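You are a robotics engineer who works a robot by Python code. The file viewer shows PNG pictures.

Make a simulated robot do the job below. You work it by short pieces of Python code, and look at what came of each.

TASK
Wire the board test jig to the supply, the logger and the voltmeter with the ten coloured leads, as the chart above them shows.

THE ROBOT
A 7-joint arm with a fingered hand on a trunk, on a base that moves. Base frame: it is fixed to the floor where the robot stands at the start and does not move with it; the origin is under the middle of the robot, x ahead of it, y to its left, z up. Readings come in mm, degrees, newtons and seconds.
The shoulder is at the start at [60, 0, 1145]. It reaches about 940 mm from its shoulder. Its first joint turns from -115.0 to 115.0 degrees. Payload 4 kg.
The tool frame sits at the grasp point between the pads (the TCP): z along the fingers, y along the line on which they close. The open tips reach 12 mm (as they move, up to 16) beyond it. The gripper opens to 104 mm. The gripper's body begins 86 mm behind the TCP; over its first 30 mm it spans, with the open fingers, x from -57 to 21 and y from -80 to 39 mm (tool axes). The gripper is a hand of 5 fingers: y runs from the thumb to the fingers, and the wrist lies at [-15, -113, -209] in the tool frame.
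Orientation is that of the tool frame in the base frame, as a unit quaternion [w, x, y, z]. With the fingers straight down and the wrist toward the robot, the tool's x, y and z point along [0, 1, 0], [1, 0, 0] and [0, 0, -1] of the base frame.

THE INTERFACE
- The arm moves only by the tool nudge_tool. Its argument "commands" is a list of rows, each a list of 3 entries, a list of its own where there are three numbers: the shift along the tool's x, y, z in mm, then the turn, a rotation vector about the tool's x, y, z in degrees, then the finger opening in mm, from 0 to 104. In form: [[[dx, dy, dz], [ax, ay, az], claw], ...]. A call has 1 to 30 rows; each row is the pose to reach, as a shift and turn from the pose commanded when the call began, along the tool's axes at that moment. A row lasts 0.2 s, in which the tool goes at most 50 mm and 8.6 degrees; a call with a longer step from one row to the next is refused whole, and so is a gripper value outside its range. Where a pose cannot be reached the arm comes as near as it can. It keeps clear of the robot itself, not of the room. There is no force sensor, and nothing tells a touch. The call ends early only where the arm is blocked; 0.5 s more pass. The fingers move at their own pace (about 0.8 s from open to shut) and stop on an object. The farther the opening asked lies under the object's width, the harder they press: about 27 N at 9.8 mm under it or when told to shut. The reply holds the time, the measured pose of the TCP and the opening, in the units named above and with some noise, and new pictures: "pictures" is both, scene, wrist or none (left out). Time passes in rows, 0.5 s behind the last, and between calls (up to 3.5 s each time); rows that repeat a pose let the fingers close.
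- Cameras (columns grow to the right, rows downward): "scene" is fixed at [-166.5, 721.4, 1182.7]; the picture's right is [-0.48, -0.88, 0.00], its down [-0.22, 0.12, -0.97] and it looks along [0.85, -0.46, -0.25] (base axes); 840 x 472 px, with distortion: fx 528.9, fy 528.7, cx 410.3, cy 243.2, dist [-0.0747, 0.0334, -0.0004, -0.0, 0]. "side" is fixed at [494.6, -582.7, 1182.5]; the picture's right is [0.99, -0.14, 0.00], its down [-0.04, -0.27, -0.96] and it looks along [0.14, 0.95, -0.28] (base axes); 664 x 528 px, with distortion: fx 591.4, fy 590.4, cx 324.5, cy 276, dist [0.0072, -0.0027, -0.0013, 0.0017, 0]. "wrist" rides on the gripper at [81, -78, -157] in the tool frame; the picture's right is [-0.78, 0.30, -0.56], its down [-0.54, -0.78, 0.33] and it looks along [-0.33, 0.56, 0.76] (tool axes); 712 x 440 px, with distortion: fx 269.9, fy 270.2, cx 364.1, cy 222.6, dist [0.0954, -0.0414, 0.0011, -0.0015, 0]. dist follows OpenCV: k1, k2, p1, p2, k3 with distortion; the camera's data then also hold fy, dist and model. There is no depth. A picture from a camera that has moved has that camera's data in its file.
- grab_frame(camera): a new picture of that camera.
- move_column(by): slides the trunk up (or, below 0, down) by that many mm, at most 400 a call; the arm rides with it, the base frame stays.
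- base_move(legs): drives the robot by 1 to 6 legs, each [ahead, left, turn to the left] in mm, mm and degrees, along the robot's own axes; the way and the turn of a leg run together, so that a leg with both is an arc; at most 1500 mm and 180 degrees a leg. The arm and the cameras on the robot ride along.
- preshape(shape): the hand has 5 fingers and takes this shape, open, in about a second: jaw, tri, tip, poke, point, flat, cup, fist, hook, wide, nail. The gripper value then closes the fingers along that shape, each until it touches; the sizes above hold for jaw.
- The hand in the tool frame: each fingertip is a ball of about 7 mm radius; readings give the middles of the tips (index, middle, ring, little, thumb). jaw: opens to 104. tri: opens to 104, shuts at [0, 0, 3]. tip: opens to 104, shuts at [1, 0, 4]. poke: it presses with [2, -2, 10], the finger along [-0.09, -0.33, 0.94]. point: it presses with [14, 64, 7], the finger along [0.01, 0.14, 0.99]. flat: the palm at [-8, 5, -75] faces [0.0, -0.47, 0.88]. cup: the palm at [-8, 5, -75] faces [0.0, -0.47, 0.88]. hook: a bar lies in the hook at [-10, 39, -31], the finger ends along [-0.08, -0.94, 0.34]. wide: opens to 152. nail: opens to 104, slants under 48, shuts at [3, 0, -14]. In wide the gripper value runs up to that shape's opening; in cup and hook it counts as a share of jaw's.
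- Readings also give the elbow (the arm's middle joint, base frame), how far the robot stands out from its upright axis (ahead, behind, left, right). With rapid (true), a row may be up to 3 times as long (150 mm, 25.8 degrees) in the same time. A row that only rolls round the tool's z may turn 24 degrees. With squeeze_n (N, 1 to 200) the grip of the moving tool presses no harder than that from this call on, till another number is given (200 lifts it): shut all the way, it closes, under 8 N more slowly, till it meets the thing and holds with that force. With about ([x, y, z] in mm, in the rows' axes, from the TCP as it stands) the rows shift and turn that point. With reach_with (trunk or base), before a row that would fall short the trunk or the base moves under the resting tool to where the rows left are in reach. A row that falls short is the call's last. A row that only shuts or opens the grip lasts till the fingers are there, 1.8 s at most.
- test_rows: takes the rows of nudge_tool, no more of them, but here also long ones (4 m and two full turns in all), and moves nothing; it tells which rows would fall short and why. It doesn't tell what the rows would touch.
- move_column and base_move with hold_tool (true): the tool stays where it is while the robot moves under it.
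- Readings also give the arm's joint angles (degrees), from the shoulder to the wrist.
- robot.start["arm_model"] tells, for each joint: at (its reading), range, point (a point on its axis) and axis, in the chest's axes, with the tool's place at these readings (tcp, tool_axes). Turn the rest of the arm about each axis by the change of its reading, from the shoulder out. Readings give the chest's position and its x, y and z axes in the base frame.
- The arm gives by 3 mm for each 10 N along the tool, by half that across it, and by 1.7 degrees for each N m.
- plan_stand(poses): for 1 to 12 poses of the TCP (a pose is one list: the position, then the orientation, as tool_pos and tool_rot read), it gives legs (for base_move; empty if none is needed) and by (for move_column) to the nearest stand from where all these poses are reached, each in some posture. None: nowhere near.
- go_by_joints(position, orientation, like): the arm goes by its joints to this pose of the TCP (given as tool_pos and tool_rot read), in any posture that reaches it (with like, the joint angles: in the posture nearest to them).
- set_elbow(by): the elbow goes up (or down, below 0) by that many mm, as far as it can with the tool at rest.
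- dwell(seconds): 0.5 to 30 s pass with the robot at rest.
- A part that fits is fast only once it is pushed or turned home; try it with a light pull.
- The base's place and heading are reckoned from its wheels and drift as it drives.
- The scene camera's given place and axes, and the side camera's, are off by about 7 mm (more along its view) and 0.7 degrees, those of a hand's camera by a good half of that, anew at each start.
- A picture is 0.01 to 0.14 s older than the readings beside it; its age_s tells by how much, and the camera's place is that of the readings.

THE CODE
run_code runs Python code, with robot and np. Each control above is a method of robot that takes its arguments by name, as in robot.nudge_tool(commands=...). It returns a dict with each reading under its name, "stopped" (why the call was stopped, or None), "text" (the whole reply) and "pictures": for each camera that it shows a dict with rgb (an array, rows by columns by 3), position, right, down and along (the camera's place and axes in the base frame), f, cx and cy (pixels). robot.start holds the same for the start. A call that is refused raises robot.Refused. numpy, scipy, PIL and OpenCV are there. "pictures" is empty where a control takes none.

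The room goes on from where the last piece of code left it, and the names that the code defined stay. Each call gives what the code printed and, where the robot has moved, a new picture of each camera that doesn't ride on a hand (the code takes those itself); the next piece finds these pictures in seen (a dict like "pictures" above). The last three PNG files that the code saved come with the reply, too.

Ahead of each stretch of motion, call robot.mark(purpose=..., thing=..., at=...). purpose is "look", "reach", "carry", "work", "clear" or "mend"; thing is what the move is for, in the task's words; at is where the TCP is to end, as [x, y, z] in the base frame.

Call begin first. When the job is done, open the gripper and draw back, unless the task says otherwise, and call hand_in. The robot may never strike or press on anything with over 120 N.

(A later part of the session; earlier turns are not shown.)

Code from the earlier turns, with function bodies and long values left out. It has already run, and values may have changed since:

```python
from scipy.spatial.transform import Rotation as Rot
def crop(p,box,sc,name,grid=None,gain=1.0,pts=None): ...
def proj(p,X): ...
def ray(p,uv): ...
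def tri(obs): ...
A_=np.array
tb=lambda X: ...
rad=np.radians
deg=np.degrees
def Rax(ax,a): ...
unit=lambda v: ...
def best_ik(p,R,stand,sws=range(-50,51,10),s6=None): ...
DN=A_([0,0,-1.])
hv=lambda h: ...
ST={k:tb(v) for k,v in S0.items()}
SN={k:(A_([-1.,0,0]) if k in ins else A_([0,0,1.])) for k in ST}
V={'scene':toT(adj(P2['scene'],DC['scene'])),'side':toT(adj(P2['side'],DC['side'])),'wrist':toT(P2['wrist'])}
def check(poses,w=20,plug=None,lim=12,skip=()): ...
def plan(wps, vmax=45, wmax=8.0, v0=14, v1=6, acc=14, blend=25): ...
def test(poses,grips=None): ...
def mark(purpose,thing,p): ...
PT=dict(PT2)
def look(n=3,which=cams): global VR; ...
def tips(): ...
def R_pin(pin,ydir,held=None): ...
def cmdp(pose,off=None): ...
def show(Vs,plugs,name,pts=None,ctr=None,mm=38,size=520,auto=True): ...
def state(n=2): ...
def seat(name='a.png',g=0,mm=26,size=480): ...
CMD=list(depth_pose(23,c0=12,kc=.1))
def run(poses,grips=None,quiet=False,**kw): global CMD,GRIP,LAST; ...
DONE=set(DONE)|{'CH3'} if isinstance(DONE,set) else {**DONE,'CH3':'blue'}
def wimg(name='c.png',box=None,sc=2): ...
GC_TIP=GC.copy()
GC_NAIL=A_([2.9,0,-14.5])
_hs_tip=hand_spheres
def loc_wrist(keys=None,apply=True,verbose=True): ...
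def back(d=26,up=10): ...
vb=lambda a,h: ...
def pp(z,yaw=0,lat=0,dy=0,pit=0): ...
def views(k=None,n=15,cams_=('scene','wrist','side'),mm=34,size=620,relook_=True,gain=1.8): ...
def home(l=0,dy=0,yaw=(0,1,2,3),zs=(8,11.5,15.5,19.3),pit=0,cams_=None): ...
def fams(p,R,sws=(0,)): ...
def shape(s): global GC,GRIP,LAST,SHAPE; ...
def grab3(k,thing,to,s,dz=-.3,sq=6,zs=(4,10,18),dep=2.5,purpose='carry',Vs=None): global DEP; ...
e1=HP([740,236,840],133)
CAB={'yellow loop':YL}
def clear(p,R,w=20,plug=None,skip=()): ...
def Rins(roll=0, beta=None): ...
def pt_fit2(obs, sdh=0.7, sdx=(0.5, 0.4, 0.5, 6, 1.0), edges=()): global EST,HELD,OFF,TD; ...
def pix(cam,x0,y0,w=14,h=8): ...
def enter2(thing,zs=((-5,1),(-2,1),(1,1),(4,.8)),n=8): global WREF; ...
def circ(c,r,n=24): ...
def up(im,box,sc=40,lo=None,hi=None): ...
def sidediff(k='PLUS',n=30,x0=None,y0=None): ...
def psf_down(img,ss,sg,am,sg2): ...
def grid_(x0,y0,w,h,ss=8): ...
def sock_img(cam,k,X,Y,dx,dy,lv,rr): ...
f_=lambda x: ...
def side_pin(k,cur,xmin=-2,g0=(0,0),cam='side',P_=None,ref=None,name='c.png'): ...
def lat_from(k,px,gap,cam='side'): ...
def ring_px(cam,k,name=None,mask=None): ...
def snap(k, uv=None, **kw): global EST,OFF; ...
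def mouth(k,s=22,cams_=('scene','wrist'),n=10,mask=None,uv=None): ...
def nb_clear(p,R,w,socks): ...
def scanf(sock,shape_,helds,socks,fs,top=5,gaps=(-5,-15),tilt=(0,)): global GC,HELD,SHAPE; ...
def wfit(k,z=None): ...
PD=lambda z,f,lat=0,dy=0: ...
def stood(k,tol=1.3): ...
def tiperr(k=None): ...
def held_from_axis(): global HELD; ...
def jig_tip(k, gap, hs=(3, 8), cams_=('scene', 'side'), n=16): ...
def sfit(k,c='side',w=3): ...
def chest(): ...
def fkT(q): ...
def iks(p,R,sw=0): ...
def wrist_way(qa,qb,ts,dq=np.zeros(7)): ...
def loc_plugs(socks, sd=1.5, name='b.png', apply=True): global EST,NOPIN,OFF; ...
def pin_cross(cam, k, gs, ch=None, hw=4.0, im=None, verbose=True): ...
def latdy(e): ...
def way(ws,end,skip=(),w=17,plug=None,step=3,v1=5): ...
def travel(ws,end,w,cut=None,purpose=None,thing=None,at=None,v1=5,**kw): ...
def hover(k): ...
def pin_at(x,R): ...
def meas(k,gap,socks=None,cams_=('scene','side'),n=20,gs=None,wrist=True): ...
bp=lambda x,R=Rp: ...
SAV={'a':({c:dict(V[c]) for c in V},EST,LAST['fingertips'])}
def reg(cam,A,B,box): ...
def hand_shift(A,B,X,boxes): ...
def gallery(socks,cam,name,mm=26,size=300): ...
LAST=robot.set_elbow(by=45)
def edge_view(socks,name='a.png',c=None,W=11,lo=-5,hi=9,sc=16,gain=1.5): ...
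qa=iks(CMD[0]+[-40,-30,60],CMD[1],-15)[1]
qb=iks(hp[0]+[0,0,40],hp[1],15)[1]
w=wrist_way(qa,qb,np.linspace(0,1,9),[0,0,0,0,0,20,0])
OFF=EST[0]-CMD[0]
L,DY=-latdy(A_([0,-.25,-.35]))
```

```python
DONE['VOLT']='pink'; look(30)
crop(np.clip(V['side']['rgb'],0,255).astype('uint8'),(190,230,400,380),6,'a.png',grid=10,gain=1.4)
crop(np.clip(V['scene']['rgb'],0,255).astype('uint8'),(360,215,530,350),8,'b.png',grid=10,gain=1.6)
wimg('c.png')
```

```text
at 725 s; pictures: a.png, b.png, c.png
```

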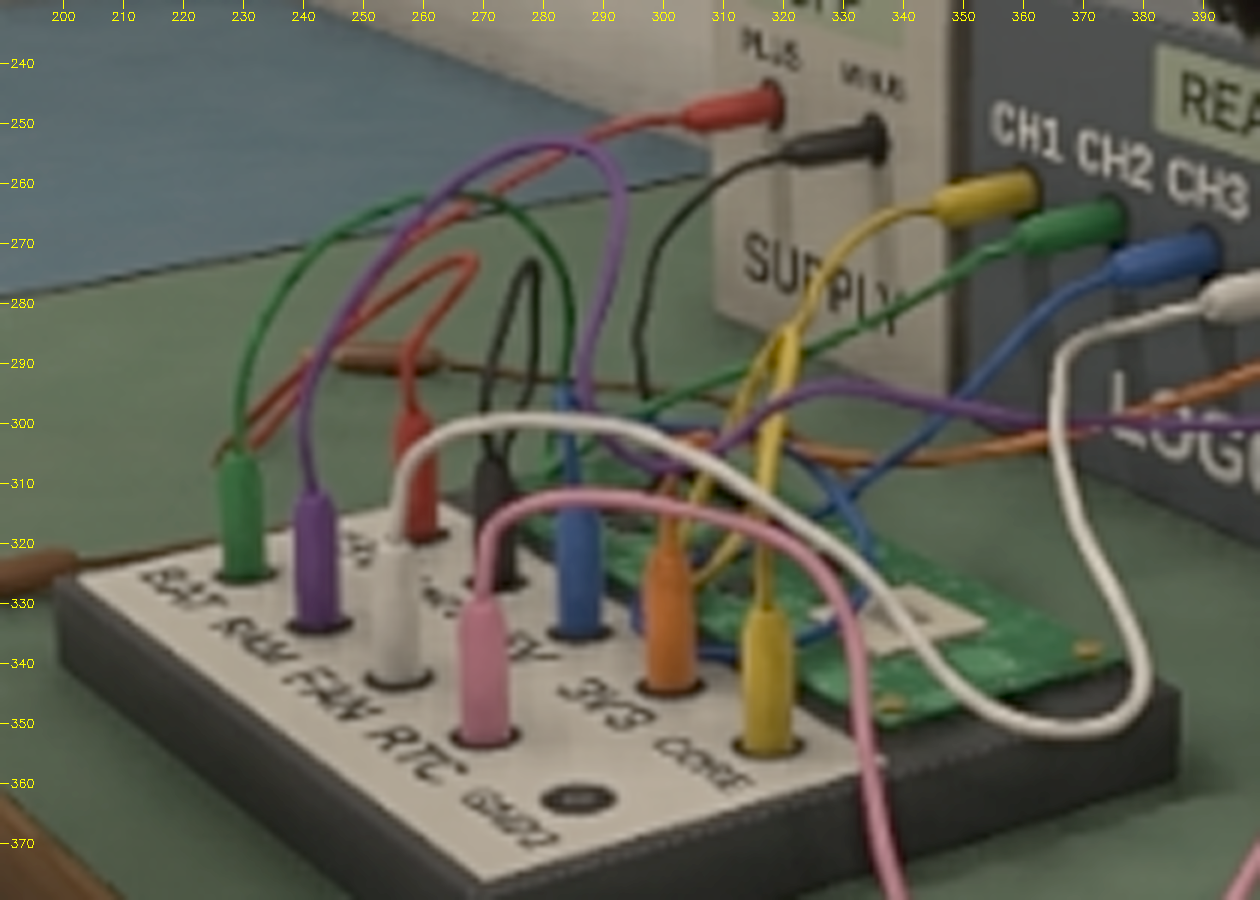

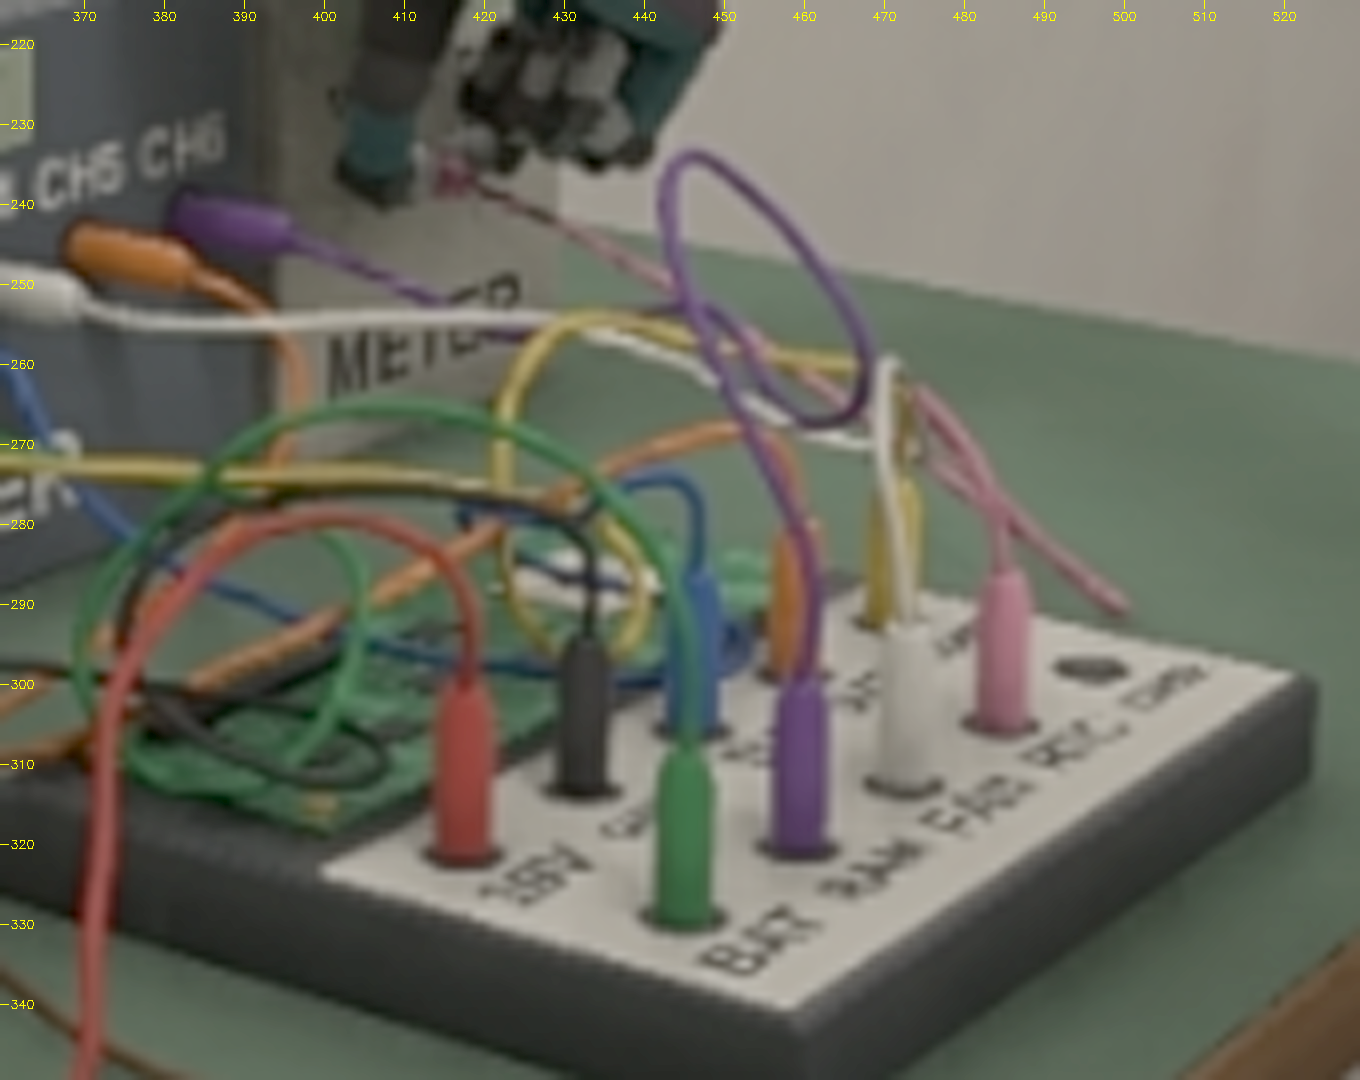

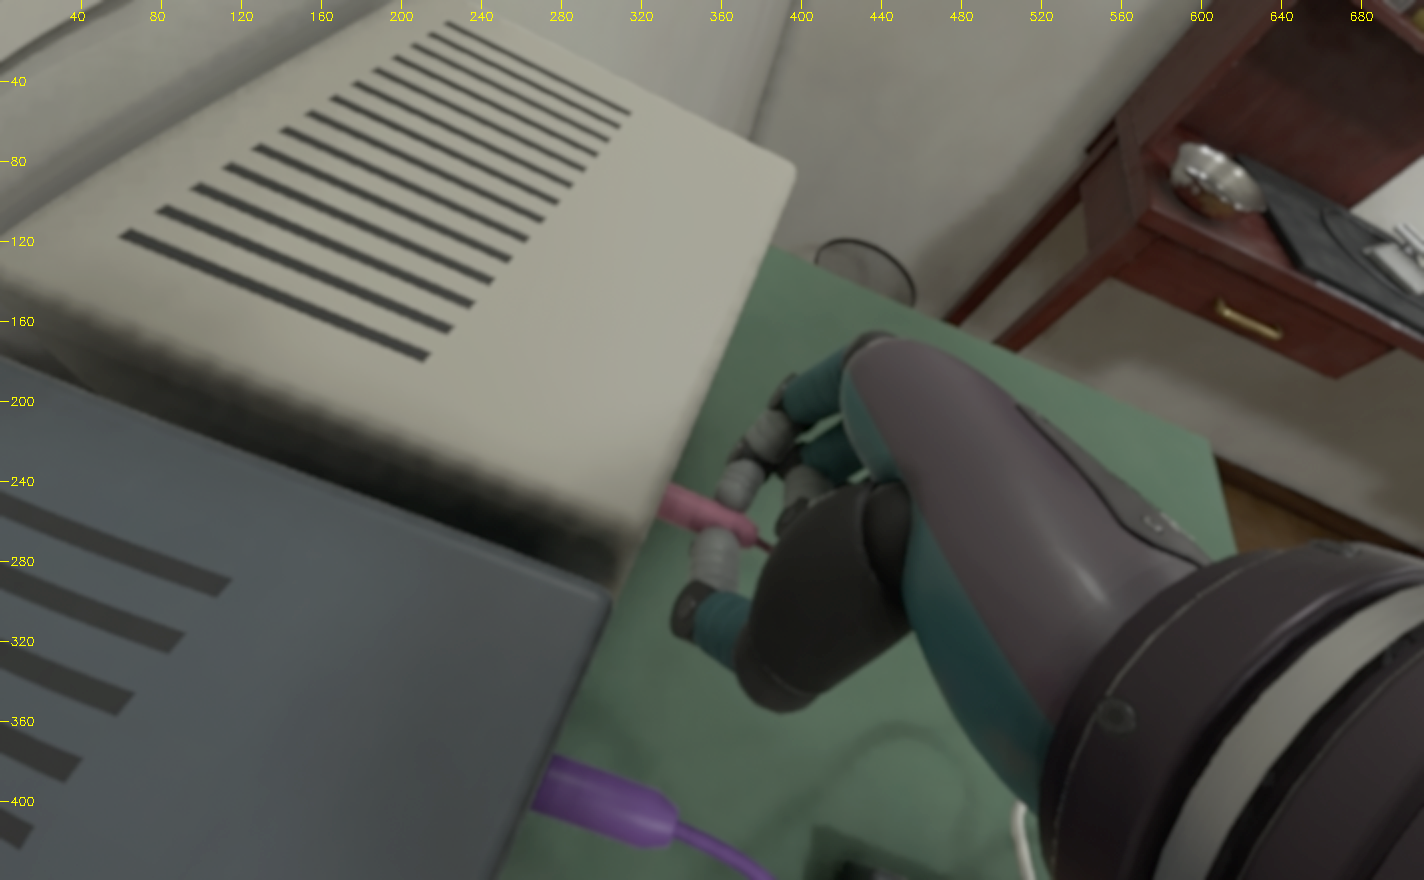

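```python
sd_=lambda P:A_(P,float)/6+[189.5,229.5]; sc_=lambda P:A_(P,float)/8+[359.5,214.5]
TR={'purple':([(313,490),(305,410),(330,340),(380,260),(440,190),(500,155),(560,143),(605,165),(620,220),(605,290),(585,370),(592,420),(630,455),(675,467),(720,445),(780,405),(840,385),(920,395),(1040,418),(1150,423)],[(803,675),(812,600),(795,520),(755,440),(715,360),(680,280),(665,210),(675,170),(700,155),(745,185),(800,250),(845,320),(865,380),(850,412),(815,422),(770,385),(735,335),(700,308),(640,310),(520,335),(440,305),(290,245)]),
'white':([(397,540),(400,480),(420,445),(470,422),(540,417),(620,425),(700,460),(780,515),(860,565),(910,630),(960,690),(1030,725),(1100,728),(1143,690),(1130,620),(1085,540),(1060,460),(1060,370),(1085,335),(1200,305)],[(905,625),(897,530),(885,440),(888,365),(897,380),(905,430),(870,440),(810,435),(750,405),(700,368),(620,340),(540,320),(300,322),(130,322),(75,298)]),
'pink':([(485,597),(488,540),(520,505),(580,493),(660,505),(750,522),(820,560),(852,620),(865,720),(880,820),(900,895)],[(1000,570),(1000,520),(985,470),(950,420),(920,388),(930,420),(990,490),(1060,555),(1125,608)]),
'green':([(240,452),(240,390),(265,310),(320,245),(400,203),(470,197),(530,225),(565,290),(570,380)],[(685,750),(685,640),(660,560),(600,480),(500,425),(390,405),(280,430),(180,510),(110,600),(80,680)])}
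def dtw3(pa,pb,n=120):
    def rs(P):
        L_=np.r_[0,np.cumsum(np.linalg.norm(np.diff(P,axis=0),axis=1))]; return np.c_[[np.interp(np.linspace(0,L_[-1],n),L_,P[:,i]) for i in (0,1)]].T
    a,b=rs(pa),rs(pb); ra,rb=ray(V['side'],a),ray(V['scene'],b); nn=np.cross(ra[:,None],rb[None]); E=np.abs(nn@(V['scene']['position']-V['side']['position']))/np.linalg.norm(nn,axis=2)
    D=np.full((n+1,n+1),1e9); D[0,0]=0
    for i in range(n):
        for j in range(n): D[i+1,j+1]=E[i,j]+min(D[i,j],D[i,j+1]+.3,D[i+1,j]+.3)
    c=[(D[n,j]/(n+j),n,j) for j in range(n//2,n+1)]+[(D[i,n]/(n+i),i,n) for i in range(n//2,n+1)]; _,i,j=min(c); path=[]
    while i>0 and j>0:
        path.append((i-1,j-1)); k=np.argmin([D[i-1,j-1],D[i-1,j]+.3,D[i,j-1]+.3]); i,j=(i-1,j-1) if k==0 else (i-1,j) if k==1 else (i,j-1)
    path=path[::-1][::7]; return A_([np.r_[tri([(V['side'],a[i]),(V['scene'],b[j])])[0],E[i,j]] for i,j in path])
C3={}
for k,(a,b) in TR.items():
    C3[k]=dtw3(sd_(a),sc_(b)); print(k,C3[k].round().astype(int).tolist())
print({k:v.round().astype(int).tolist() for k,v in CAB.items() if k in('yellow','blue','orange')})
```

```text
purple [[561, 26, 883, 0], [560, 26, 902, 0], [566, 26, 918, 0], [576, 26, 932, 1], [587, 23, 946, 1], [599, 16, 960, 0], [611, -1, 970, 1], [618, -26, 970, 0], [611, -42, 955, 0], [601, -49, 939, 1], [595, -54, 921, 0], [603, -63, 908, 0], [622, -67, 908, 0], [638, -73, 918, 0], [657, -79, 920, 0], [679, -81, 913, 0], [704, -82, 905, 0], [721, -93, 903, 1]]
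white [[561, -16, 882, 1], [563, -16, 897, 1], [569, -22, 908, 1], [581, -41, 917, 1], [592, -61, 919, 0], [602, -80, 915, 0], [611, -97, 908, 0], [619, -115, 900, 0], [626, -130, 890, 1], [632, -143, 878, 3], [639, -159, 871, 6], [651, -173, 867, 2], [667, -167, 865, 1], [679, -155, 873, 1], [684, -136, 886, 1], [691, -117, 896, 1], [701, -100, 903, 1], [711, -87, 905, 1], [722, -73, 907, 1], [734, -62, 908, 1], [746, -51, 907, 1], [762, -43, 906, 0], [779, -38, 905, 0]]
pink [[562, -59, 881, 0], [562, -60, 888, 0], [563, -59, 895, 0], [567, -62, 900, 0], [572, -65, 904, 0], [580, -71, 906, 0], [587, -80, 906, 0], [594, -88, 905, 0], [601, -96, 904, 0], [607, -104, 903, 0], [612, -114, 900, 0], [616, -122, 895, 0], [617, -129, 887, 0], [615, -135, 881, 0], [612, -141, 874, 0], [609, -146, 867, 0], [607, -152, 861, 0], [604, -159, 855, 0], [601, -166, 848, 0], [598, -174, 842, 0]]
green [[561, 69, 881, 0], [562, 69, 891, 0], [563, 68, 901, 0], [566, 68, 910, 0], [570, 68, 918, 1], [577, 68, 925, 1], [585, 69, 931, 0], [595, 71, 935, 1], [604, 71, 938, 0], [615, 75, 939, 0], [625, 73, 938, 0], [635, 79, 936, 0], [645, 83, 932, 1], [654, 82, 926, 0], [663, 85, 918, 0], [669, 91, 911, 0], [675, 95, 901, 0], [679, 99, 892, 0], [682, 103, 881, 0]]
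{'yellow': [[612, -103, 885], [615, -100, 915], [640, -85, 930], [680, -50, 900]], 'orange': [[800, -81, 904], [775, -75, 895], [760, -45, 870]], 'blue': [[800, 3, 904], [780, 5, 898], [740, 5, 870]]}
at 725 s; pictures: none, as the robot has not moved
```

```python
print(GC_TIP,GC_NAIL)
for k in ('purple','white','green'): CAB[k]=C3[k][:,:3]
CAB['pink']=np.vstack([C3['pink'][:,:3],[[600,-200,826],[640,-230,824],[700,-225,850],[760,-210,890],[800,-203,904]]])
CAB['blue2']=A_([[612.5,-17,883],[613,-17,897],[620,-12,906],[635,-8,903],[660,-20,885],[690,-40,865]],float)
CAB['orange2']=A_([[612.5,-60,883],[613,-58,897],[620,-50,906],[640,-35,900],[680,0,880],[720,50,860]],float)
CAB['yellow']=A_([[612,-103,885],[613,-102,905],[620,-92,920],[640,-65,932],[665,-40,932],[680,-30,915],[680,-30,880]],float)
CAB['black2']=A_([[612.5,26,883],[613,27,897],[622,33,908],[650,50,910],[680,70,900],[700,80,870]],float)
CAB['red2']=A_([[612.5,69,883],[613,71,897],[616,85,912],[620,115,918],[625,150,900],[630,180,860]],float)
pts=np.vstack([CAB[k] for k in ('blue2','orange2','yellow','black2','red2')])
crop(np.clip(V['side']['rgb'],0,255).astype('uint8'),(190,230,400,380),5,'a.png',grid=10,gain=1.4,pts=proj(V['side'],pts))
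crop(np.clip(V['scene']['rgb'],0,255).astype('uint8'),(360,215,530,350),6,'b.png',grid=10,gain=1.6,pts=proj(V['scene'],pts))
print([k for k in SAV])
```

```text
[ 0.  -0.5  3. ] [  2.9   0.  -14.5]
['a', 'b', 'c', 'rtc3', 'rtc2', 'edge_rtc']
at 725 s; pictures: a.png, b.png
```

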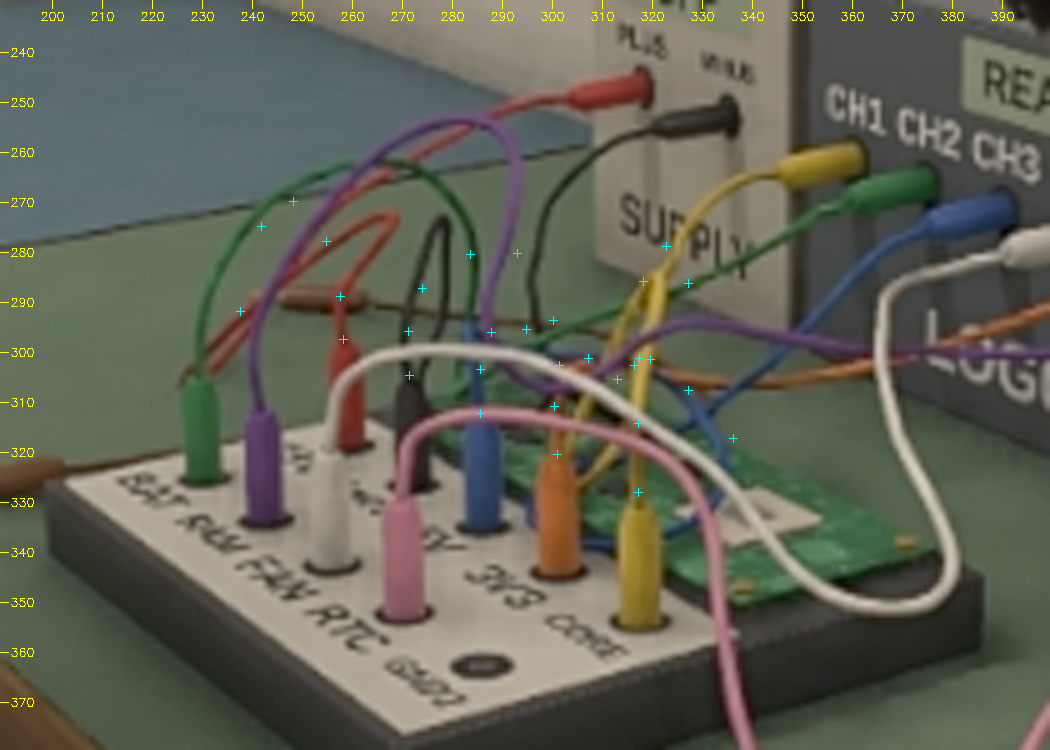

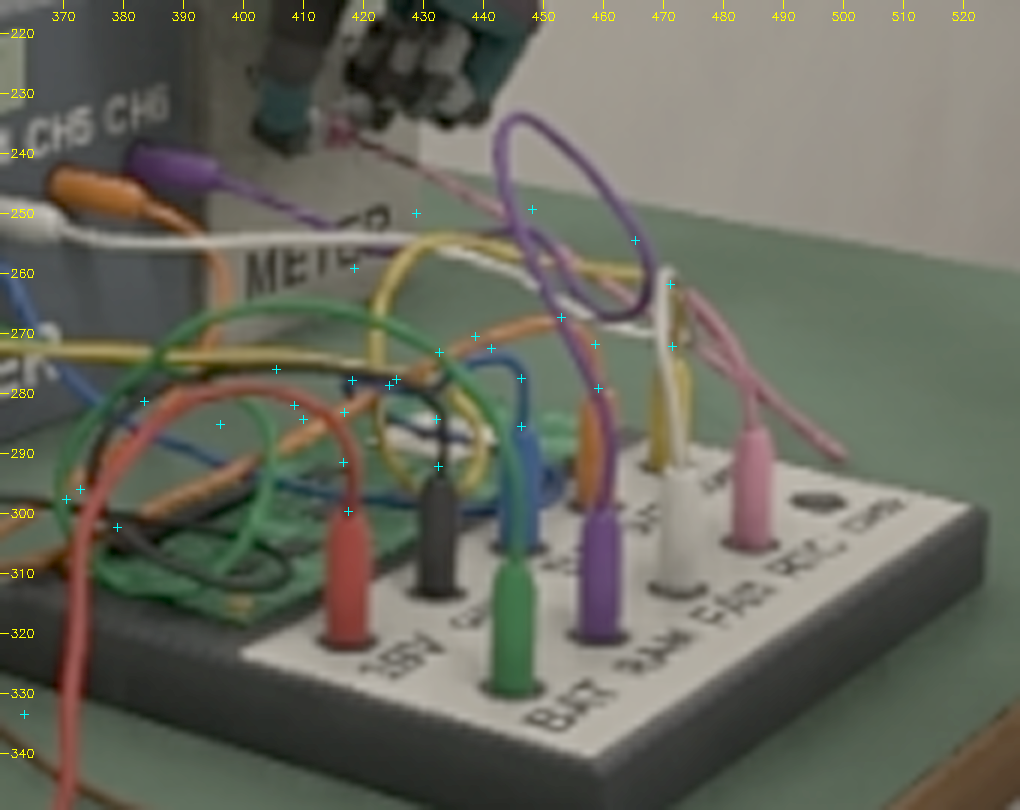

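```python
JS=['19V','GND1','5V','3V3','CORE','BAT','RAM','FAN','RTC']
def press_R(h,tau,roll=0):
    # h: heading of tool y; pin (down) lies at tau from tool x toward tool z
    pt=A_([np.cos(rad(tau)),0,np.sin(rad(tau))]); R=R_pin(DN,hv(h),(None,pt)); return Rax(unit(np.cross(hv(h),DN)),roll)@R
def press_clear(k,R,s=28,w=14):
    p=ST[k]+SN[k]*s-R@GC_TIP; S=_hs_tip(w); Cc=p+A_([s_[0] for s_ in S])@R.T; rr=A_([s_[1] for s_ in S]); nm=[s_[2] for s_ in S]; hard={}; soft={}
    for j in JS:
        tt=A_([0,10,20,27,31,35,42,49.]); ra=A_([6,6,6,6,5,3,1.7,1.7]); P=ST[j]+np.outer(tt,SN[j]); d=(np.linalg.norm(Cc[:,None]-P[None],axis=2)-ra[None]).min(1)-rr
        if j==k: d=np.where([n in('index','thumb') for n in nm],99,d)
        i=np.argmin(d); hard[j]=(round(d[i],1),nm[i])
    i=np.argmin(Cc[:,2]-rr); hard['low']=(round(Cc[i,2]-rr[i]-846,1),nm[i])
    for c,L_ in CAB.items():
        Pn=np.vstack([np.linspace(a,b,4) for a,b in zip(L_[:-1],L_[1:])]); Pn=Pn[np.linalg.norm(Pn-ST[k]-SN[k]*35,axis=1)>16]; dd=np.linalg.norm(Cc[:,None]-Pn[None],axis=2).min(1)-rr-1.7; i=np.argmin(dd)
        if dd[i]<0: soft[c]=(round(float(np.sum(np.clip(rr[None]+1.7-np.linalg.norm(Pn[:,None]-Cc[None],axis=2),0,None).max(1)))),nm[i])
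    return p,min(hard.items(),key=lambda t:t[1][0]),soft
pc=tb(LAST['chest position'])
for k in ('3V3','5V','FAN','RAM'):
    out=[]
    for h in range(-180,180,15):
        for tau in (30,45,60,75,90,105):
            R=press_R(h,tau); p,hd,so=press_clear(k,R)
            if hd[1][0]>2: out.append((sum(v[0] for v in so.values()),h,tau,hd,so,p,R))
    print(k); n=0
    for c,h,tau,hd,so,p,R in sorted(out,key=lambda t:t[0]):
        m,q,sw=best_ik(p,R,(127,-4,0,pc[2]))
        if m>5:
            print('  ',c,'h',h,'tau',tau,hd,so,'m %.0f'%m,q.round()); n+=1
            if n>=9: break
```

```text
3V3
   32 h -75 tau 60 ('3V3', (np.float64(6.1), 'mid')) {'yellow': (6, 'ring'), 'purple': (24, 'mid'), 'orange2': (2, 'thumb')} m 40 [ -9.  55.  -0.  89. -43.  69. 102.]
   32 h 90 tau 45 ('FAN', (np.float64(9.0), 'index')) {'purple': (14, 'lit'), 'white': (15, 'index'), 'pink': (3, 'thumb')} m 32 [ 30.  49.   0. 120.  95.  54. 135.]
   35 h -165 tau 45 ('3V3', (np.float64(10.1), 'mid')) {'yellow': (2, 'mid'), 'white': (10, 'ring'), 'pink': (23, 'mid')} m 11 [ 21.  71.  10.  61.   3. 103. 136.]
   35 h -75 tau 45 ('3V3', (np.float64(10.1), 'mid')) {'yellow': (5, 'ring'), 'purple': (19, 'index'), 'orange2': (11, 'thumb')} m 38 [-29.  69. -32.  76. -14.  75.  74.]
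   36 h -60 tau 45 ('5V', (np.float64(5.1), 'thumb')) {'yellow': (4, 'ring'), 'purple': (18, 'mid'), 'blue2': (14, 'thumb')} m 40 [-13.  60.  -0.  85. -50.  75.  89.]
   36 h 90 tau 105 ('5V', (np.float64(9.4), 'index')) {'yellow': (19, 'thumb'), 'purple': (4, 'palm'), 'orange2': (13, 'mid')} m 40 [  19.   57.    0.   82.   32.   71. -123.]
   36 h 150 tau 75 ('3V3', (np.float64(4.7), 'mid')) {'yellow': (22, 'thumb'), 'purple': (7, 'mid'), 'white': (7, 'mid')} m 25 [  -6.   62.  -34.   82. -135.  -88.  -19.]
   36 h 165 tau 75 ('3V3', (np.float64(4.7), 'mid')) {'yellow': (8, 'thumb'), 'purple': (12, 'mid'), 'pink': (16, 'index')} m 20 [  -7.   63.  -34.   78. -142.  -90.  -27.]
   39 h 15 tau 105 ('CORE', (np.float64(7.4), 'ring')) {'yellow': (17, 'ring'), 'purple': (10, 'mid'), 'white': (9, 'thumb'), 'pink': (3, 'thumb')} m 37 [  24.   43.    0.  115.   93.   33. -121.]
5V
   1 h 105 tau 45 ('RTC', (np.float64(7.4), 'thumb')) {'white': (1, 'thumb'), 'pink': (0, 'thumb')} m 37 [ 26.  50.   0. 115. -98. -56. -41.]
   11 h 90 tau 45 ('RAM', (np.float64(9.0), 'index')) {'purple': (10, 'mid'), 'white': (1, 'thumb')} m 29 [ 24.  48.   0. 123. 104.  53. 131.]
   25 h -45 tau 60 ('GND1', (np.float64(3.2), 'thumb')) {'purple': (3, 'palm'), 'blue2': (15, 'mid'), 'orange2': (7, 'mid')} m 40 [-18.  50.   0. 102. -61.  55. 101.]
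   25 h 90 tau 105 ('GND1', (np.float64(9.4), 'index')) {'purple': (8, 'thumb'), 'blue2': (17, 'mid')} m 40 [  14.   55.    0.   85.   35.   68. -121.]
   26 h -90 tau 45 ('3V3', (np.float64(9.1), 'mid')) {'yellow': (15, 'mid'), 'orange2': (11, 'mid')} m 24 [-27.  72. -31.  66.  -5.  90.  80.]
   26 h -60 tau 45 ('GND1', (np.float64(5.1), 'thumb')) {'yellow': (1, 'mid'), 'blue2': (10, 'mid'), 'orange2': (14, 'mid'), 'black2': (1, 'thumb')} m 40 [-25.  62. -11.  82. -38.  74.  84.]
   26 h 120 tau 45 ('FAN', (np.float64(3.6), 'index')) {'purple': (1, 'thumb'), 'white': (4, 'thumb'), 'pink': (21, 'thumb')} m 40 [  26.   52.   -0.  106. -115.  -63.  -35.]
   27 h -90 tau 30 ('3V3', (np.float64(14.1), 'mid')) {'yellow': (15, 'ring'), 'blue2': (0, 'mid'), 'orange2': (12, 'mid')} m 8 [-22.  82. -29.  52.  -8. 106.  71.]
   33 h -75 tau 45 ('5V', (np.float64(10.1), 'mid')) {'yellow': (18, 'index'), 'blue2': (2, 'mid'), 'orange2': (13, 'mid')} m 34 [-38.  73. -41.  74.  -2.  79.  69.]
FAN
   0 h -165 tau 105 ('RAM', (np.float64(7.4), 'ring')) {} m 25 [ 21.  63.  45.  94. 132. -88.  35.]
   0 h -150 tau 90 ('FAN', (np.float64(6.4), 'mid')) {} m 36 [-45.  67. -55.  95.  32.  76. 129.]
   0 h -150 tau 105 ('FAN', (np.float64(10.5), 'mid')) {} m 31 [ 14.  57.  36.  99. 131. -81.  24.]
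   0 h -135 tau 90 ('FAN', (np.float64(6.4), 'mid')) {} m 38 [-44.  61. -47.  99.  18.  65. 127.]
   0 h -135 tau 105 ('FAN', (np.float64(10.5), 'mid')) {} m 35 [ 13.  55.  37. 105. 123. -78.  18.]
   0 h -120 tau 90 ('FAN', (np.float64(6.4), 'mid')) {} m 38 [-42.  54. -38. 104.   3.  55. 128.]
   0 h -120 tau 105 ('FAN', (np.float64(10.5), 'mid')) {} m 39 [  4.  49.  27. 111. 120. -68.  10.]
   0 h -105 tau 90 ('FAN', (np.float64(6.4), 'mid')) {} m 39 [  8.  48.  27. 109. 122. -67. -17.]
   0 h -105 tau 105 ('FAN', (np.float64(10.5), 'mid')) {} m 34 [-19.  43.   0. 118. 124. -48.  -2.]
RAM
   0 h -165 tau 105 ('BAT', (np.float64(7.4), 'ring')) {} m 25 [  16.   64.   45.   92.  -45.   88. -142.]
   0 h -150 tau 105 ('RAM', (np.float64(10.5), 'mid')) {} m 28 [  8.  58.  36.  96. 135. -82.  26.]
   0 h -135 tau 90 ('RAM', (np.float64(6.4), 'mid')) {} m 38 [-49.  61. -47.  97.  20.  69. 131.]
   0 h -135 tau 105 ('RAM', (np.float64(10.5), 'mid')) {} m 34 [  6.  56.  37. 102. 126. -79.  20.]
   0 h -120 tau 90 ('RAM', (np.float64(6.4), 'mid')) {} m 38 [-46.  55. -37. 101.   5.  59. 131.]
   0 h -120 tau 105 ('RAM', (np.float64(10.5), 'mid')) {} m 39 [ -2.  50.  26. 108. 124. -70.  11.]
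   0 h -105 tau 90 ('RAM', (np.float64(6.4), 'mid')) {} m 38 [-50.  53. -38. 106.  -0.  50. 124.]
   0 h -105 tau 105 ('RAM', (np.float64(10.5), 'mid')) {} m 37 [-13.  45.  14. 115. 121. -58.   3.]
   0 h -90 tau 90 ('FAN', (np.float64(5.6), 'mid')) {} m 39 [-45.  47. -28. 112. -21.  42. 130.]
at 725 s; pictures: none, as the robot has not moved
```

```python
mark('clear','pink lead at meter VOLT',pp(15.5,.5,L,DY)[0]-CMD[1][:,2]*12)
run([pp(15.7,.5,L,DY)],17,quiet=True)
p0,R0=CMD; run([(p0-R0[:,2]*5+[-.7,0,0],R0),(p0-R0[:,2]*11+[-1.5,0,0],R0)],17)
look(30); loc_plugs(['CH6'],name='c.png'); print(V['wrist']['position']); edge_view(['VOLT','CH6'],'b.png',hi=38,sc=14)
for k in ('3V3','5V','FAN','RAM'):
    for h in (90,97,105):
        for tau in (40,50):
            p,hd,so=press_clear(k,press_R(h,tau),s=30); print(k,h,tau,hd,so)
```

```text
at [ 810.34 -204.39  901.8 ] err [-1.69 -0.58 -0.49] grip 16.9 q [ 35.  67.  46.  77.  82. -65. -39.]
CH6 seen off by [-0.46 -1.24 -1.34]
hand shift [ 0.34  1.21 -0.  ] res [array([-0.01, -0.05,  0.  ])]
[ 832.87 -124.84 1077.56]
3V3 90 40 ('FAN', (np.float64(6.5), 'index')) {'purple': (30, 'lit'), 'white': (16, 'index')}
3V3 90 50 ('5V', (np.float64(8.7), 'mid')) {'purple': (22, 'lit'), 'white': (21, 'index'), 'pink': (27, 'thumb')}
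3V3 97 40 ('FAN', (np.float64(9.5), 'index')) {'purple': (36, 'lit'), 'white': (13, 'mid'), 'pink': (0, 'thumb')}
3V3 97 50 ('3V3', (np.float64(9.7), 'mid')) {'purple': (20, 'lit'), 'white': (15, 'index'), 'pink': (30, 'thumb')}
3V3 105 40 ('RTC', (np.float64(11.8), 'index')) {'purple': (38, 'lit'), 'white': (15, 'mid'), 'pink': (2, 'thumb')}
3V3 105 50 ('3V3', (np.float64(9.7), 'mid')) {'purple': (17, 'lit'), 'white': (12, 'mid'), 'pink': (30, 'thumb')}
5V 90 40 ('RAM', (np.float64(6.5), 'index')) {'purple': (6, 'mid')}
5V 90 50 ('GND1', (np.float64(8.7), 'mid')) {'purple': (21, 'mid'), 'white': (16, 'thumb')}
5V 97 40 ('RTC', (np.float64(5.3), 'thumb')) {}
5V 97 50 ('5V', (np.float64(9.7), 'mid')) {'purple': (1, 'lit'), 'white': (15, 'thumb')}
5V 105 40 ('RTC', (np.float64(3.7), 'thumb')) {'pink': (11, 'thumb')}
5V 105 50 ('5V', (np.float64(9.7), 'mid')) {'white': (14, 'thumb')}
FAN 90 40 ('RAM', (np.float64(11.4), 'mid')) {}
FAN 90 50 ('RAM', (np.float64(8.7), 'mid')) {}
FAN 97 40 ('FAN', (np.float64(12.4), 'mid')) {}
FAN 97 50 ('FAN', (np.float64(9.7), 'mid')) {}
FAN 105 40 ('RTC', (np.float64(12.1), 'thumb')) {}
FAN 105 50 ('FAN', (np.float64(9.7), 'mid')) {}
RAM 90 40 ('BAT', (np.float64(11.4), 'mid')) {}
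RAM 90 50 ('BAT', (np.float64(8.7), 'mid')) {}
RAM 97 40 ('RAM', (np.float64(12.4), 'mid')) {}
RAM 97 50 ('RAM', (np.float64(9.7), 'mid')) {}
RAM 105 40 ('FAN', (np.float64(12.1), 'thumb')) {}
RAM 105 50 ('RAM', (np.float64(9.7), 'mid')) {}
at 727 s; pictures: scene, side, c.png, b.png
```

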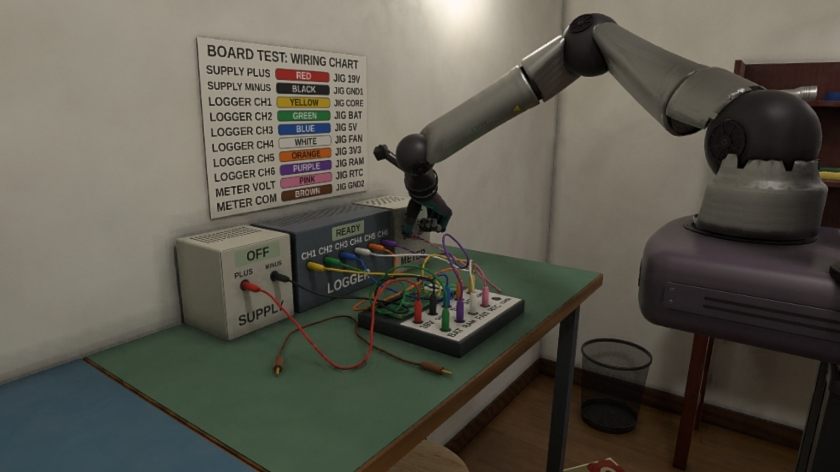

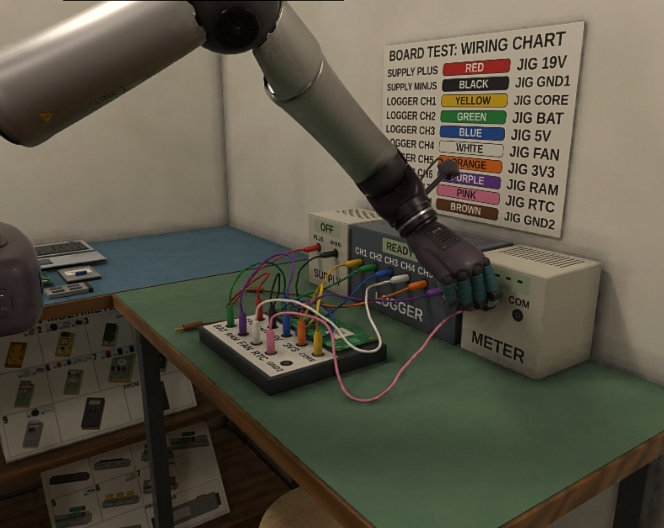

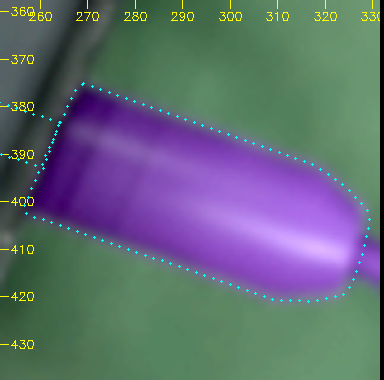

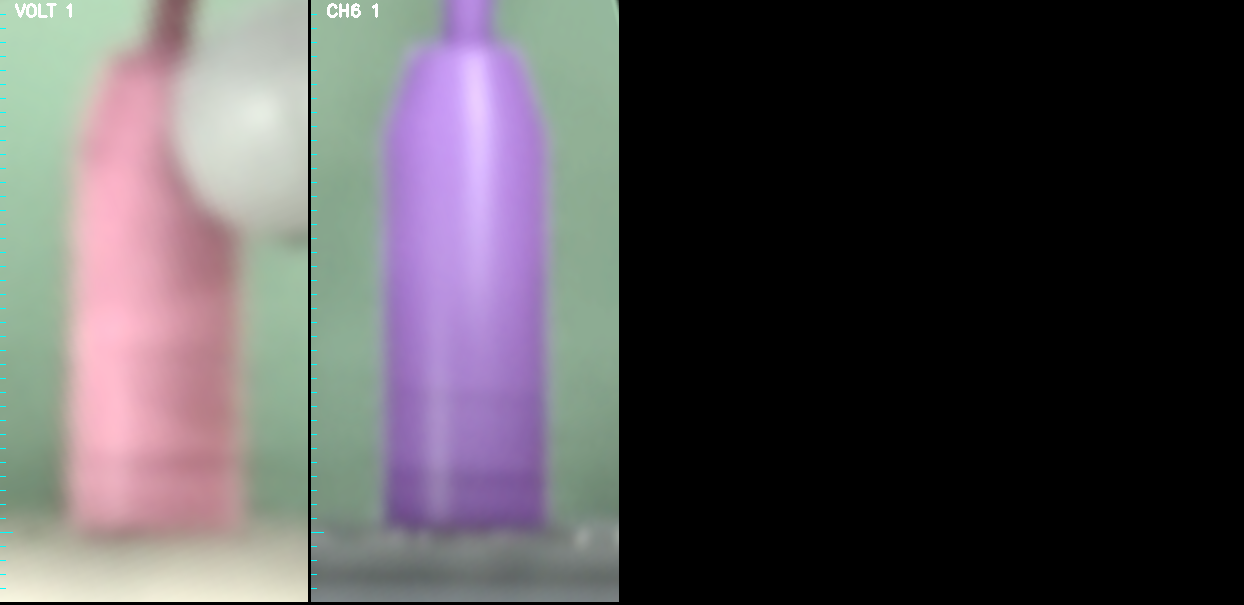

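```python
look(40,('scene','side')); SAV['pre']={c:dict(V[c]) for c in ('scene','side')}
PT.pop('pink1',None)
RP=press_R(97,42); print(RP.round(2))
def ppose(k,s=30,b=0): return (ST[k]+SN[k]*s-RP@GC_TIP-RP[:,2]*b,RP)
up=(A_([765,-212,990.]),CMD[1]); e1=ppose('3V3',b=75)
qa=iks(*up,35)[1]; qb=iks(e1[0]+[-25,0,40],RP,0)[1]; print(qa.round(),qb.round())
w=wrist_way(qa,qb,np.linspace(0,1,7),[0,0,0,0,0,0,0])
for p,R,W in w: print(p.round(),W.round(),R[:,2].round(2),(p+R@[81,-78,-157]).round())
print(e1[0],deg(Rot.from_matrix(RP@CMD[1].T).magnitude()))
ps=way([(back(30,4),CMD[1])],up,skip=('VOLT','pink'))
```

```text
Traceback (most recent call last):
  File "code459", line 1, in <module>
    look(40,('scene','side')); SAV['pre']={c:dict(V[c]) for c in ('scene','side')}
    ~~~~^^^^^^^^^^^^^^^^^^^^^
  File "code26", line 9, in look
    VR={c:toT(avg_frame(c,n)) for c in which}; return relook()
                                                      ~~~~~~^^
  File "code26", line 12, in relook
    V={}; EST=est_pose()
              ~~~~~~~~^^
  File "code25", line 3, in est_pose
    p,R=toolT(LAST); R2=camR(VR['wrist']).T@CAMR; Rm=Rot.from_matrix([R,R2,CMD[1]]).mean().as_matrix()
                             ~~^^^^^^^^^
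KeyError: 'wrist'
at 727 s; pictures: none, as the robot has not moved
```

```python
look(40); SAV['pre']={c:dict(V[c]) for c in ('scene','side')}
PT.pop('pink1',None)
RP=press_R(97,42); print(RP.round(2))
def ppose(k,s=30,b=0): return (ST[k]+SN[k]*s-RP@GC_TIP-RP[:,2]*b,RP)
up=(A_([765,-212,990.]),CMD[1]); e1=ppose('3V3',b=75)
qa=iks(*up,35)[1]; qb=iks(e1[0]+[-25,0,40],RP,0)[1]; print(qa.round(),qb.round())
w=wrist_way(qa,qb,np.linspace(0,1,7),[0,0,0,0,0,0,0])
for p,R,W in w: print(p.round(),W.round(),R[:,2].round(2),(p+R@[81,-78,-157]).round())
print(e1[0],deg(Rot.from_matrix(RP@CMD[1].T).magnitude()))
ps=way([(back(30,4),CMD[1])],up,skip=('VOLT','pink'))
```

```text
[[-0.66 -0.12  0.74]
 [-0.08  0.99  0.09]
 [-0.74  0.   -0.67]]
[ 40.  52.  47.  87.  92. -64. -42.] [  42.   29.    0.  132. -106.  -61.  -40.]
[ 765. -212.  990.] [ 685.  -97. 1183.] [ 0.33 -0.01 -0.95] [ 792. -135. 1165.]
[ 776. -284. 1046.] [ 650. -115. 1158.] [ 0.4  -0.39 -0.83] [ 764. -124. 1153.]
[ 789. -287. 1098.] [ 608. -137. 1138.] [ 0.54 -0.58 -0.61] [ 718. -109. 1123.]
[ 785. -240. 1112.] [ 561. -160. 1125.] [ 0.71 -0.55 -0.44] [ 651. -104. 1081.]
[ 745. -172. 1080.] [ 509. -179. 1118.] [ 0.84 -0.38 -0.4 ] [ 565. -114. 1041.]
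[ 658. -110. 1023.] [ 455. -192. 1117.] [ 0.86 -0.14 -0.5 ] [ 467. -137. 1017.]
[530. -67. 968.] [ 399. -197. 1119.] [ 0.74  0.09 -0.67] [ 370. -165. 1013.]
[554.67 -66.63 928.18] 173.05738579511274
7 {}
[[ 35.  67.  47.  76.  83. -66. -39.]
 [ 40.  59.  51.  83.  85. -68. -41.]
 [ 44.  56.  54.  87.  87. -69. -42.]]
max step [3. 3. 2. 3. 1. 1. 1.] turn 0
at 727 s; pictures: none, as the robot has not moved
```

```python
P_=[[768,-212,985],[738,-232,1015],[700,-232,1035],[655,-200,1045],[600,-148,1035],[552,-95,1000],[532,-69,955]]
ws=[(back(30,4),CMD[1])]+[(A_(p_,float),R) for p_,(p,R,W) in zip(P_,w)]
ps=way(ws,e1,skip=('VOLT',))
i=int(np.argmin([np.linalg.norm(p-ws[4][0]) for p,R in ps])); print(i)
SHAPE='tip'; print(check(ps[i:i+1],104,None,40),check(ps[i:],30,None,20)); SHAPE='nail'
```

```text
32 {}
[[ 35.  67.  47.  77.  83. -66. -39.]
 [ 41.  55.  50.  86.  87. -67. -41.]
 [ 38.  49.  42.  99.  69. -68. -35.]
 [ 33.  45.  31. 111.  49. -71. -29.]
 [ 28.  43.  17. 121.  27. -78. -25.]
 [ 24.  42.   4. 130.   5. -87. -26.]
 [ 22.  41.  -9. 136. -21. -94. -32.]
 [ 19.  40. -23. 140. -46. -96. -41.]
 [ 14.  39. -34. 140. -68. -92. -47.]
 [ 12.  38. -35. 134. -88. -83. -47.]
 [ 11.  43. -31. 128. -91. -78. -47.]
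 [ 11.  44. -30. 127. -90. -78. -47.]]
max step [3. 6. 5. 5. 9. 3. 3.] turn 179
16
{} {('white', 'index'): (19.3, 15)}
at 727 s; pictures: none, as the robot has not moved
```

```python
mark('reach','orange plug in jig 3V3, not yet fully home',ppose('3V3')[0])
t=test(ps[:17],17); print(t[:200])
if t.startswith('every'):
    run(ps[:17],17); shape('tip')
    ps2=plan([CMD]+ws[5:]+[e1],v0=12,acc=10,v1=5); gr=list(np.interp(np.arange(len(ps2)),[0,6],[80,17])); t=test(ps2,gr); print(len(ps2),t[:200],check(ps2[:4],104,None,20))
    if t.startswith('every'): run(ps2,gr); look(12); loc_wrist(); wimg('c.png')
```

```text
every row is in reach
fingertips at the last pose, as now bent (base frame): [[676.0, 118.0, 1060.0], [637.0, 107.0, 1066.0], [629.0, 92.0, 1075.0], [623.0, 83.0, 1082.0], [659.0, 104.0, 1036.0]]
at [ 657.7 -200.1 1044.3] err [-0.77  2.29  0.21] grip 16.9 q [ 36.  43.  13. 132.  -7. -89. -36.]
[[-0.2, 52.2, 3.3], [-7.6, -4.1, -48.5], [-25.1, -7.0, -55.0], [-36.0, -7.4, -60.2], [1.4, -57.8, 1.8]] 93.6
17 every row is in reach
fingertips at the last pose, as now bent (base frame): [[501.0, 230.0, 925.0], [504.0, 163.0, 965.0], [511.0, 164.0, 983.0], [514.0, 164.0, 995.0], [561.0, 133.0, 927.0]] {}
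at [553.68 -65.65 928.6 ] err [-0.99  0.97  0.42] grip 17.1 q [ 26.  40. -14. 128. -95. -68. -47.]
loc ['GND2'] -> [-0.41 -0.87 -1.08 -0.01  0.02 -0.01] max res px 0.1
at 737 s; pictures: scene, side, c.png
```

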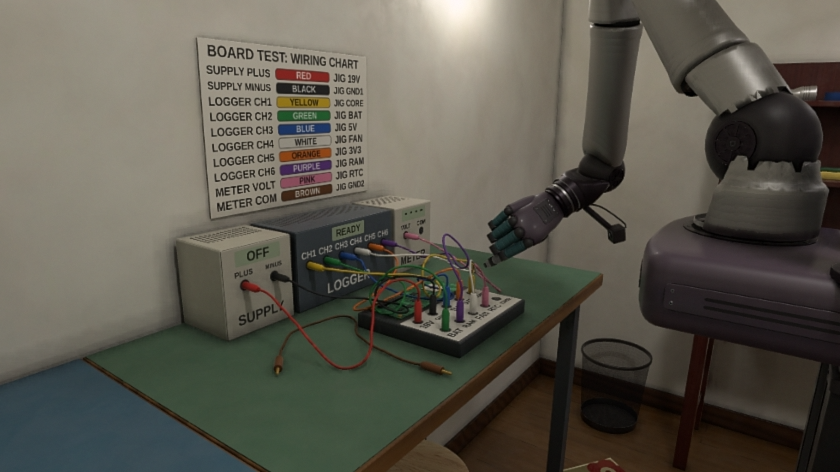

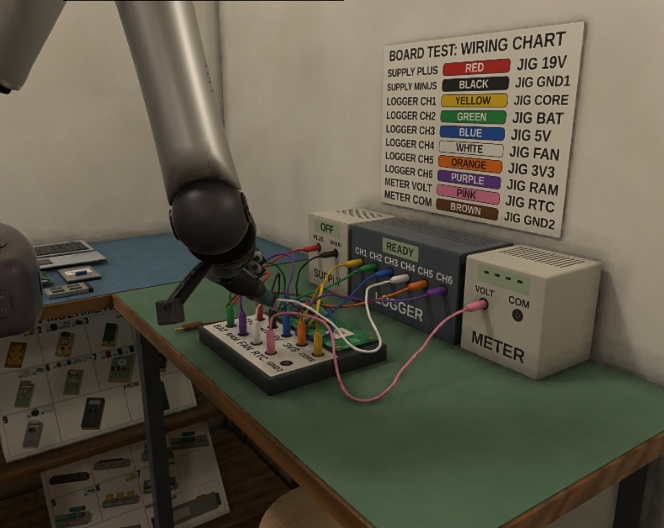

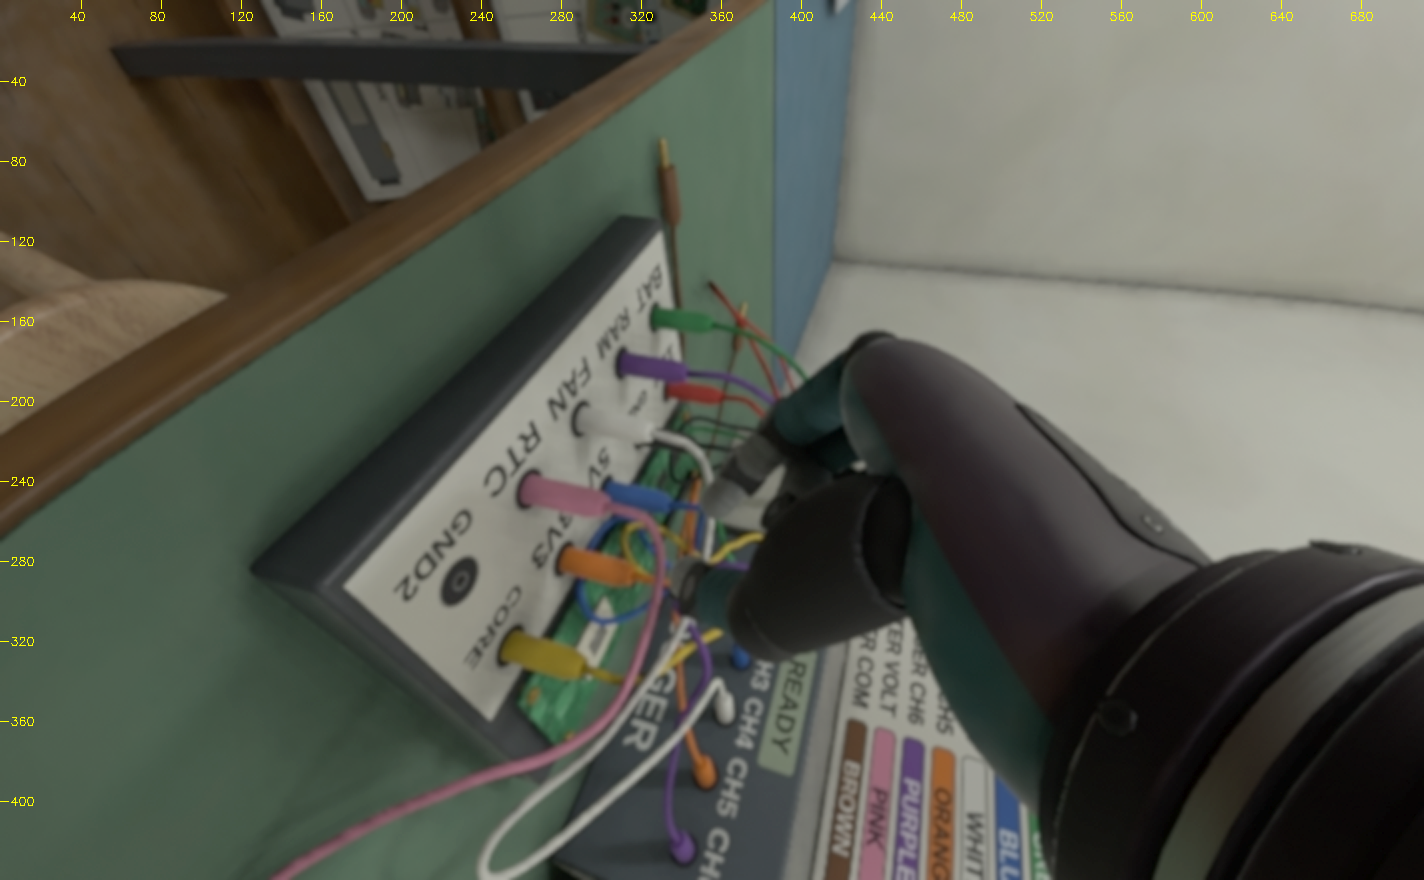

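```python
loc_plugs(['RTC','CORE']); print(OFF)
OFF=A_([-.6,.2,0.]); g=cmdp(ppose('3V3'))
ps=plan([CMD,(A_([581,-62.8,911.]),RP),(A_([598,-61,895.]),RP),g],vmax=14,v0=8,v1=3,acc=4,blend=4); print(len(ps))
run(ps,18)
def at_plug(k,others,n=12):
    look(n); loc_wrist(verbose=False); loc_plugs(others); ft=tips(); v=ft-ST[k]; fw=hv(7); y=hv(97)
    print('tips: height',(v@SN[k]).round(1),'past axis',(v@fw).round(1),'y',(v@y).round(1),'est-cmd',(EST[0]-CMD[0]).round(1)); show(V,[(ST[k]-SN[k]*15,-SN[k])],'a.png',ft,mm=30,ctr=ST[k]+SN[k]*22,size=480)
at_plug('3V3',['RTC','CORE'])
```

```text
RTC seen off by [ 0.36 -0.01 -0.03]
CORE seen off by [0.15 0.01 0.1 ]
hand shift [-0.3  -0.   -0.01] res [array([ 0.01, -0.04, -0.02]), array([-0.  ,  0.04,  0.02])]
[-2.43  0.18 -1.72]
8
at [607.42 -59.47 876.6 ] err [-3.17  0.57 -1.39] grip 19.4 q [ 23.  51. -10. 118. -88. -65. -47.]
RTC seen off by [ 1.7  -1.18 -0.07]
CORE seen off by [ 0.74  0.23 -0.24]
hand shift [-3.29 -0.74  1.1 ] res [array([ 0.26, -0.29,  0.01]), array([-0.13,  0.32, -0.05])]
tips: height [25.9 27.3] past axis [-6.5 -6.7] y [ 16.3 -14.6] est-cmd [-6.7 -0.7 -1.9]
at 739 s; pictures: scene, side, b.png, a.png
```

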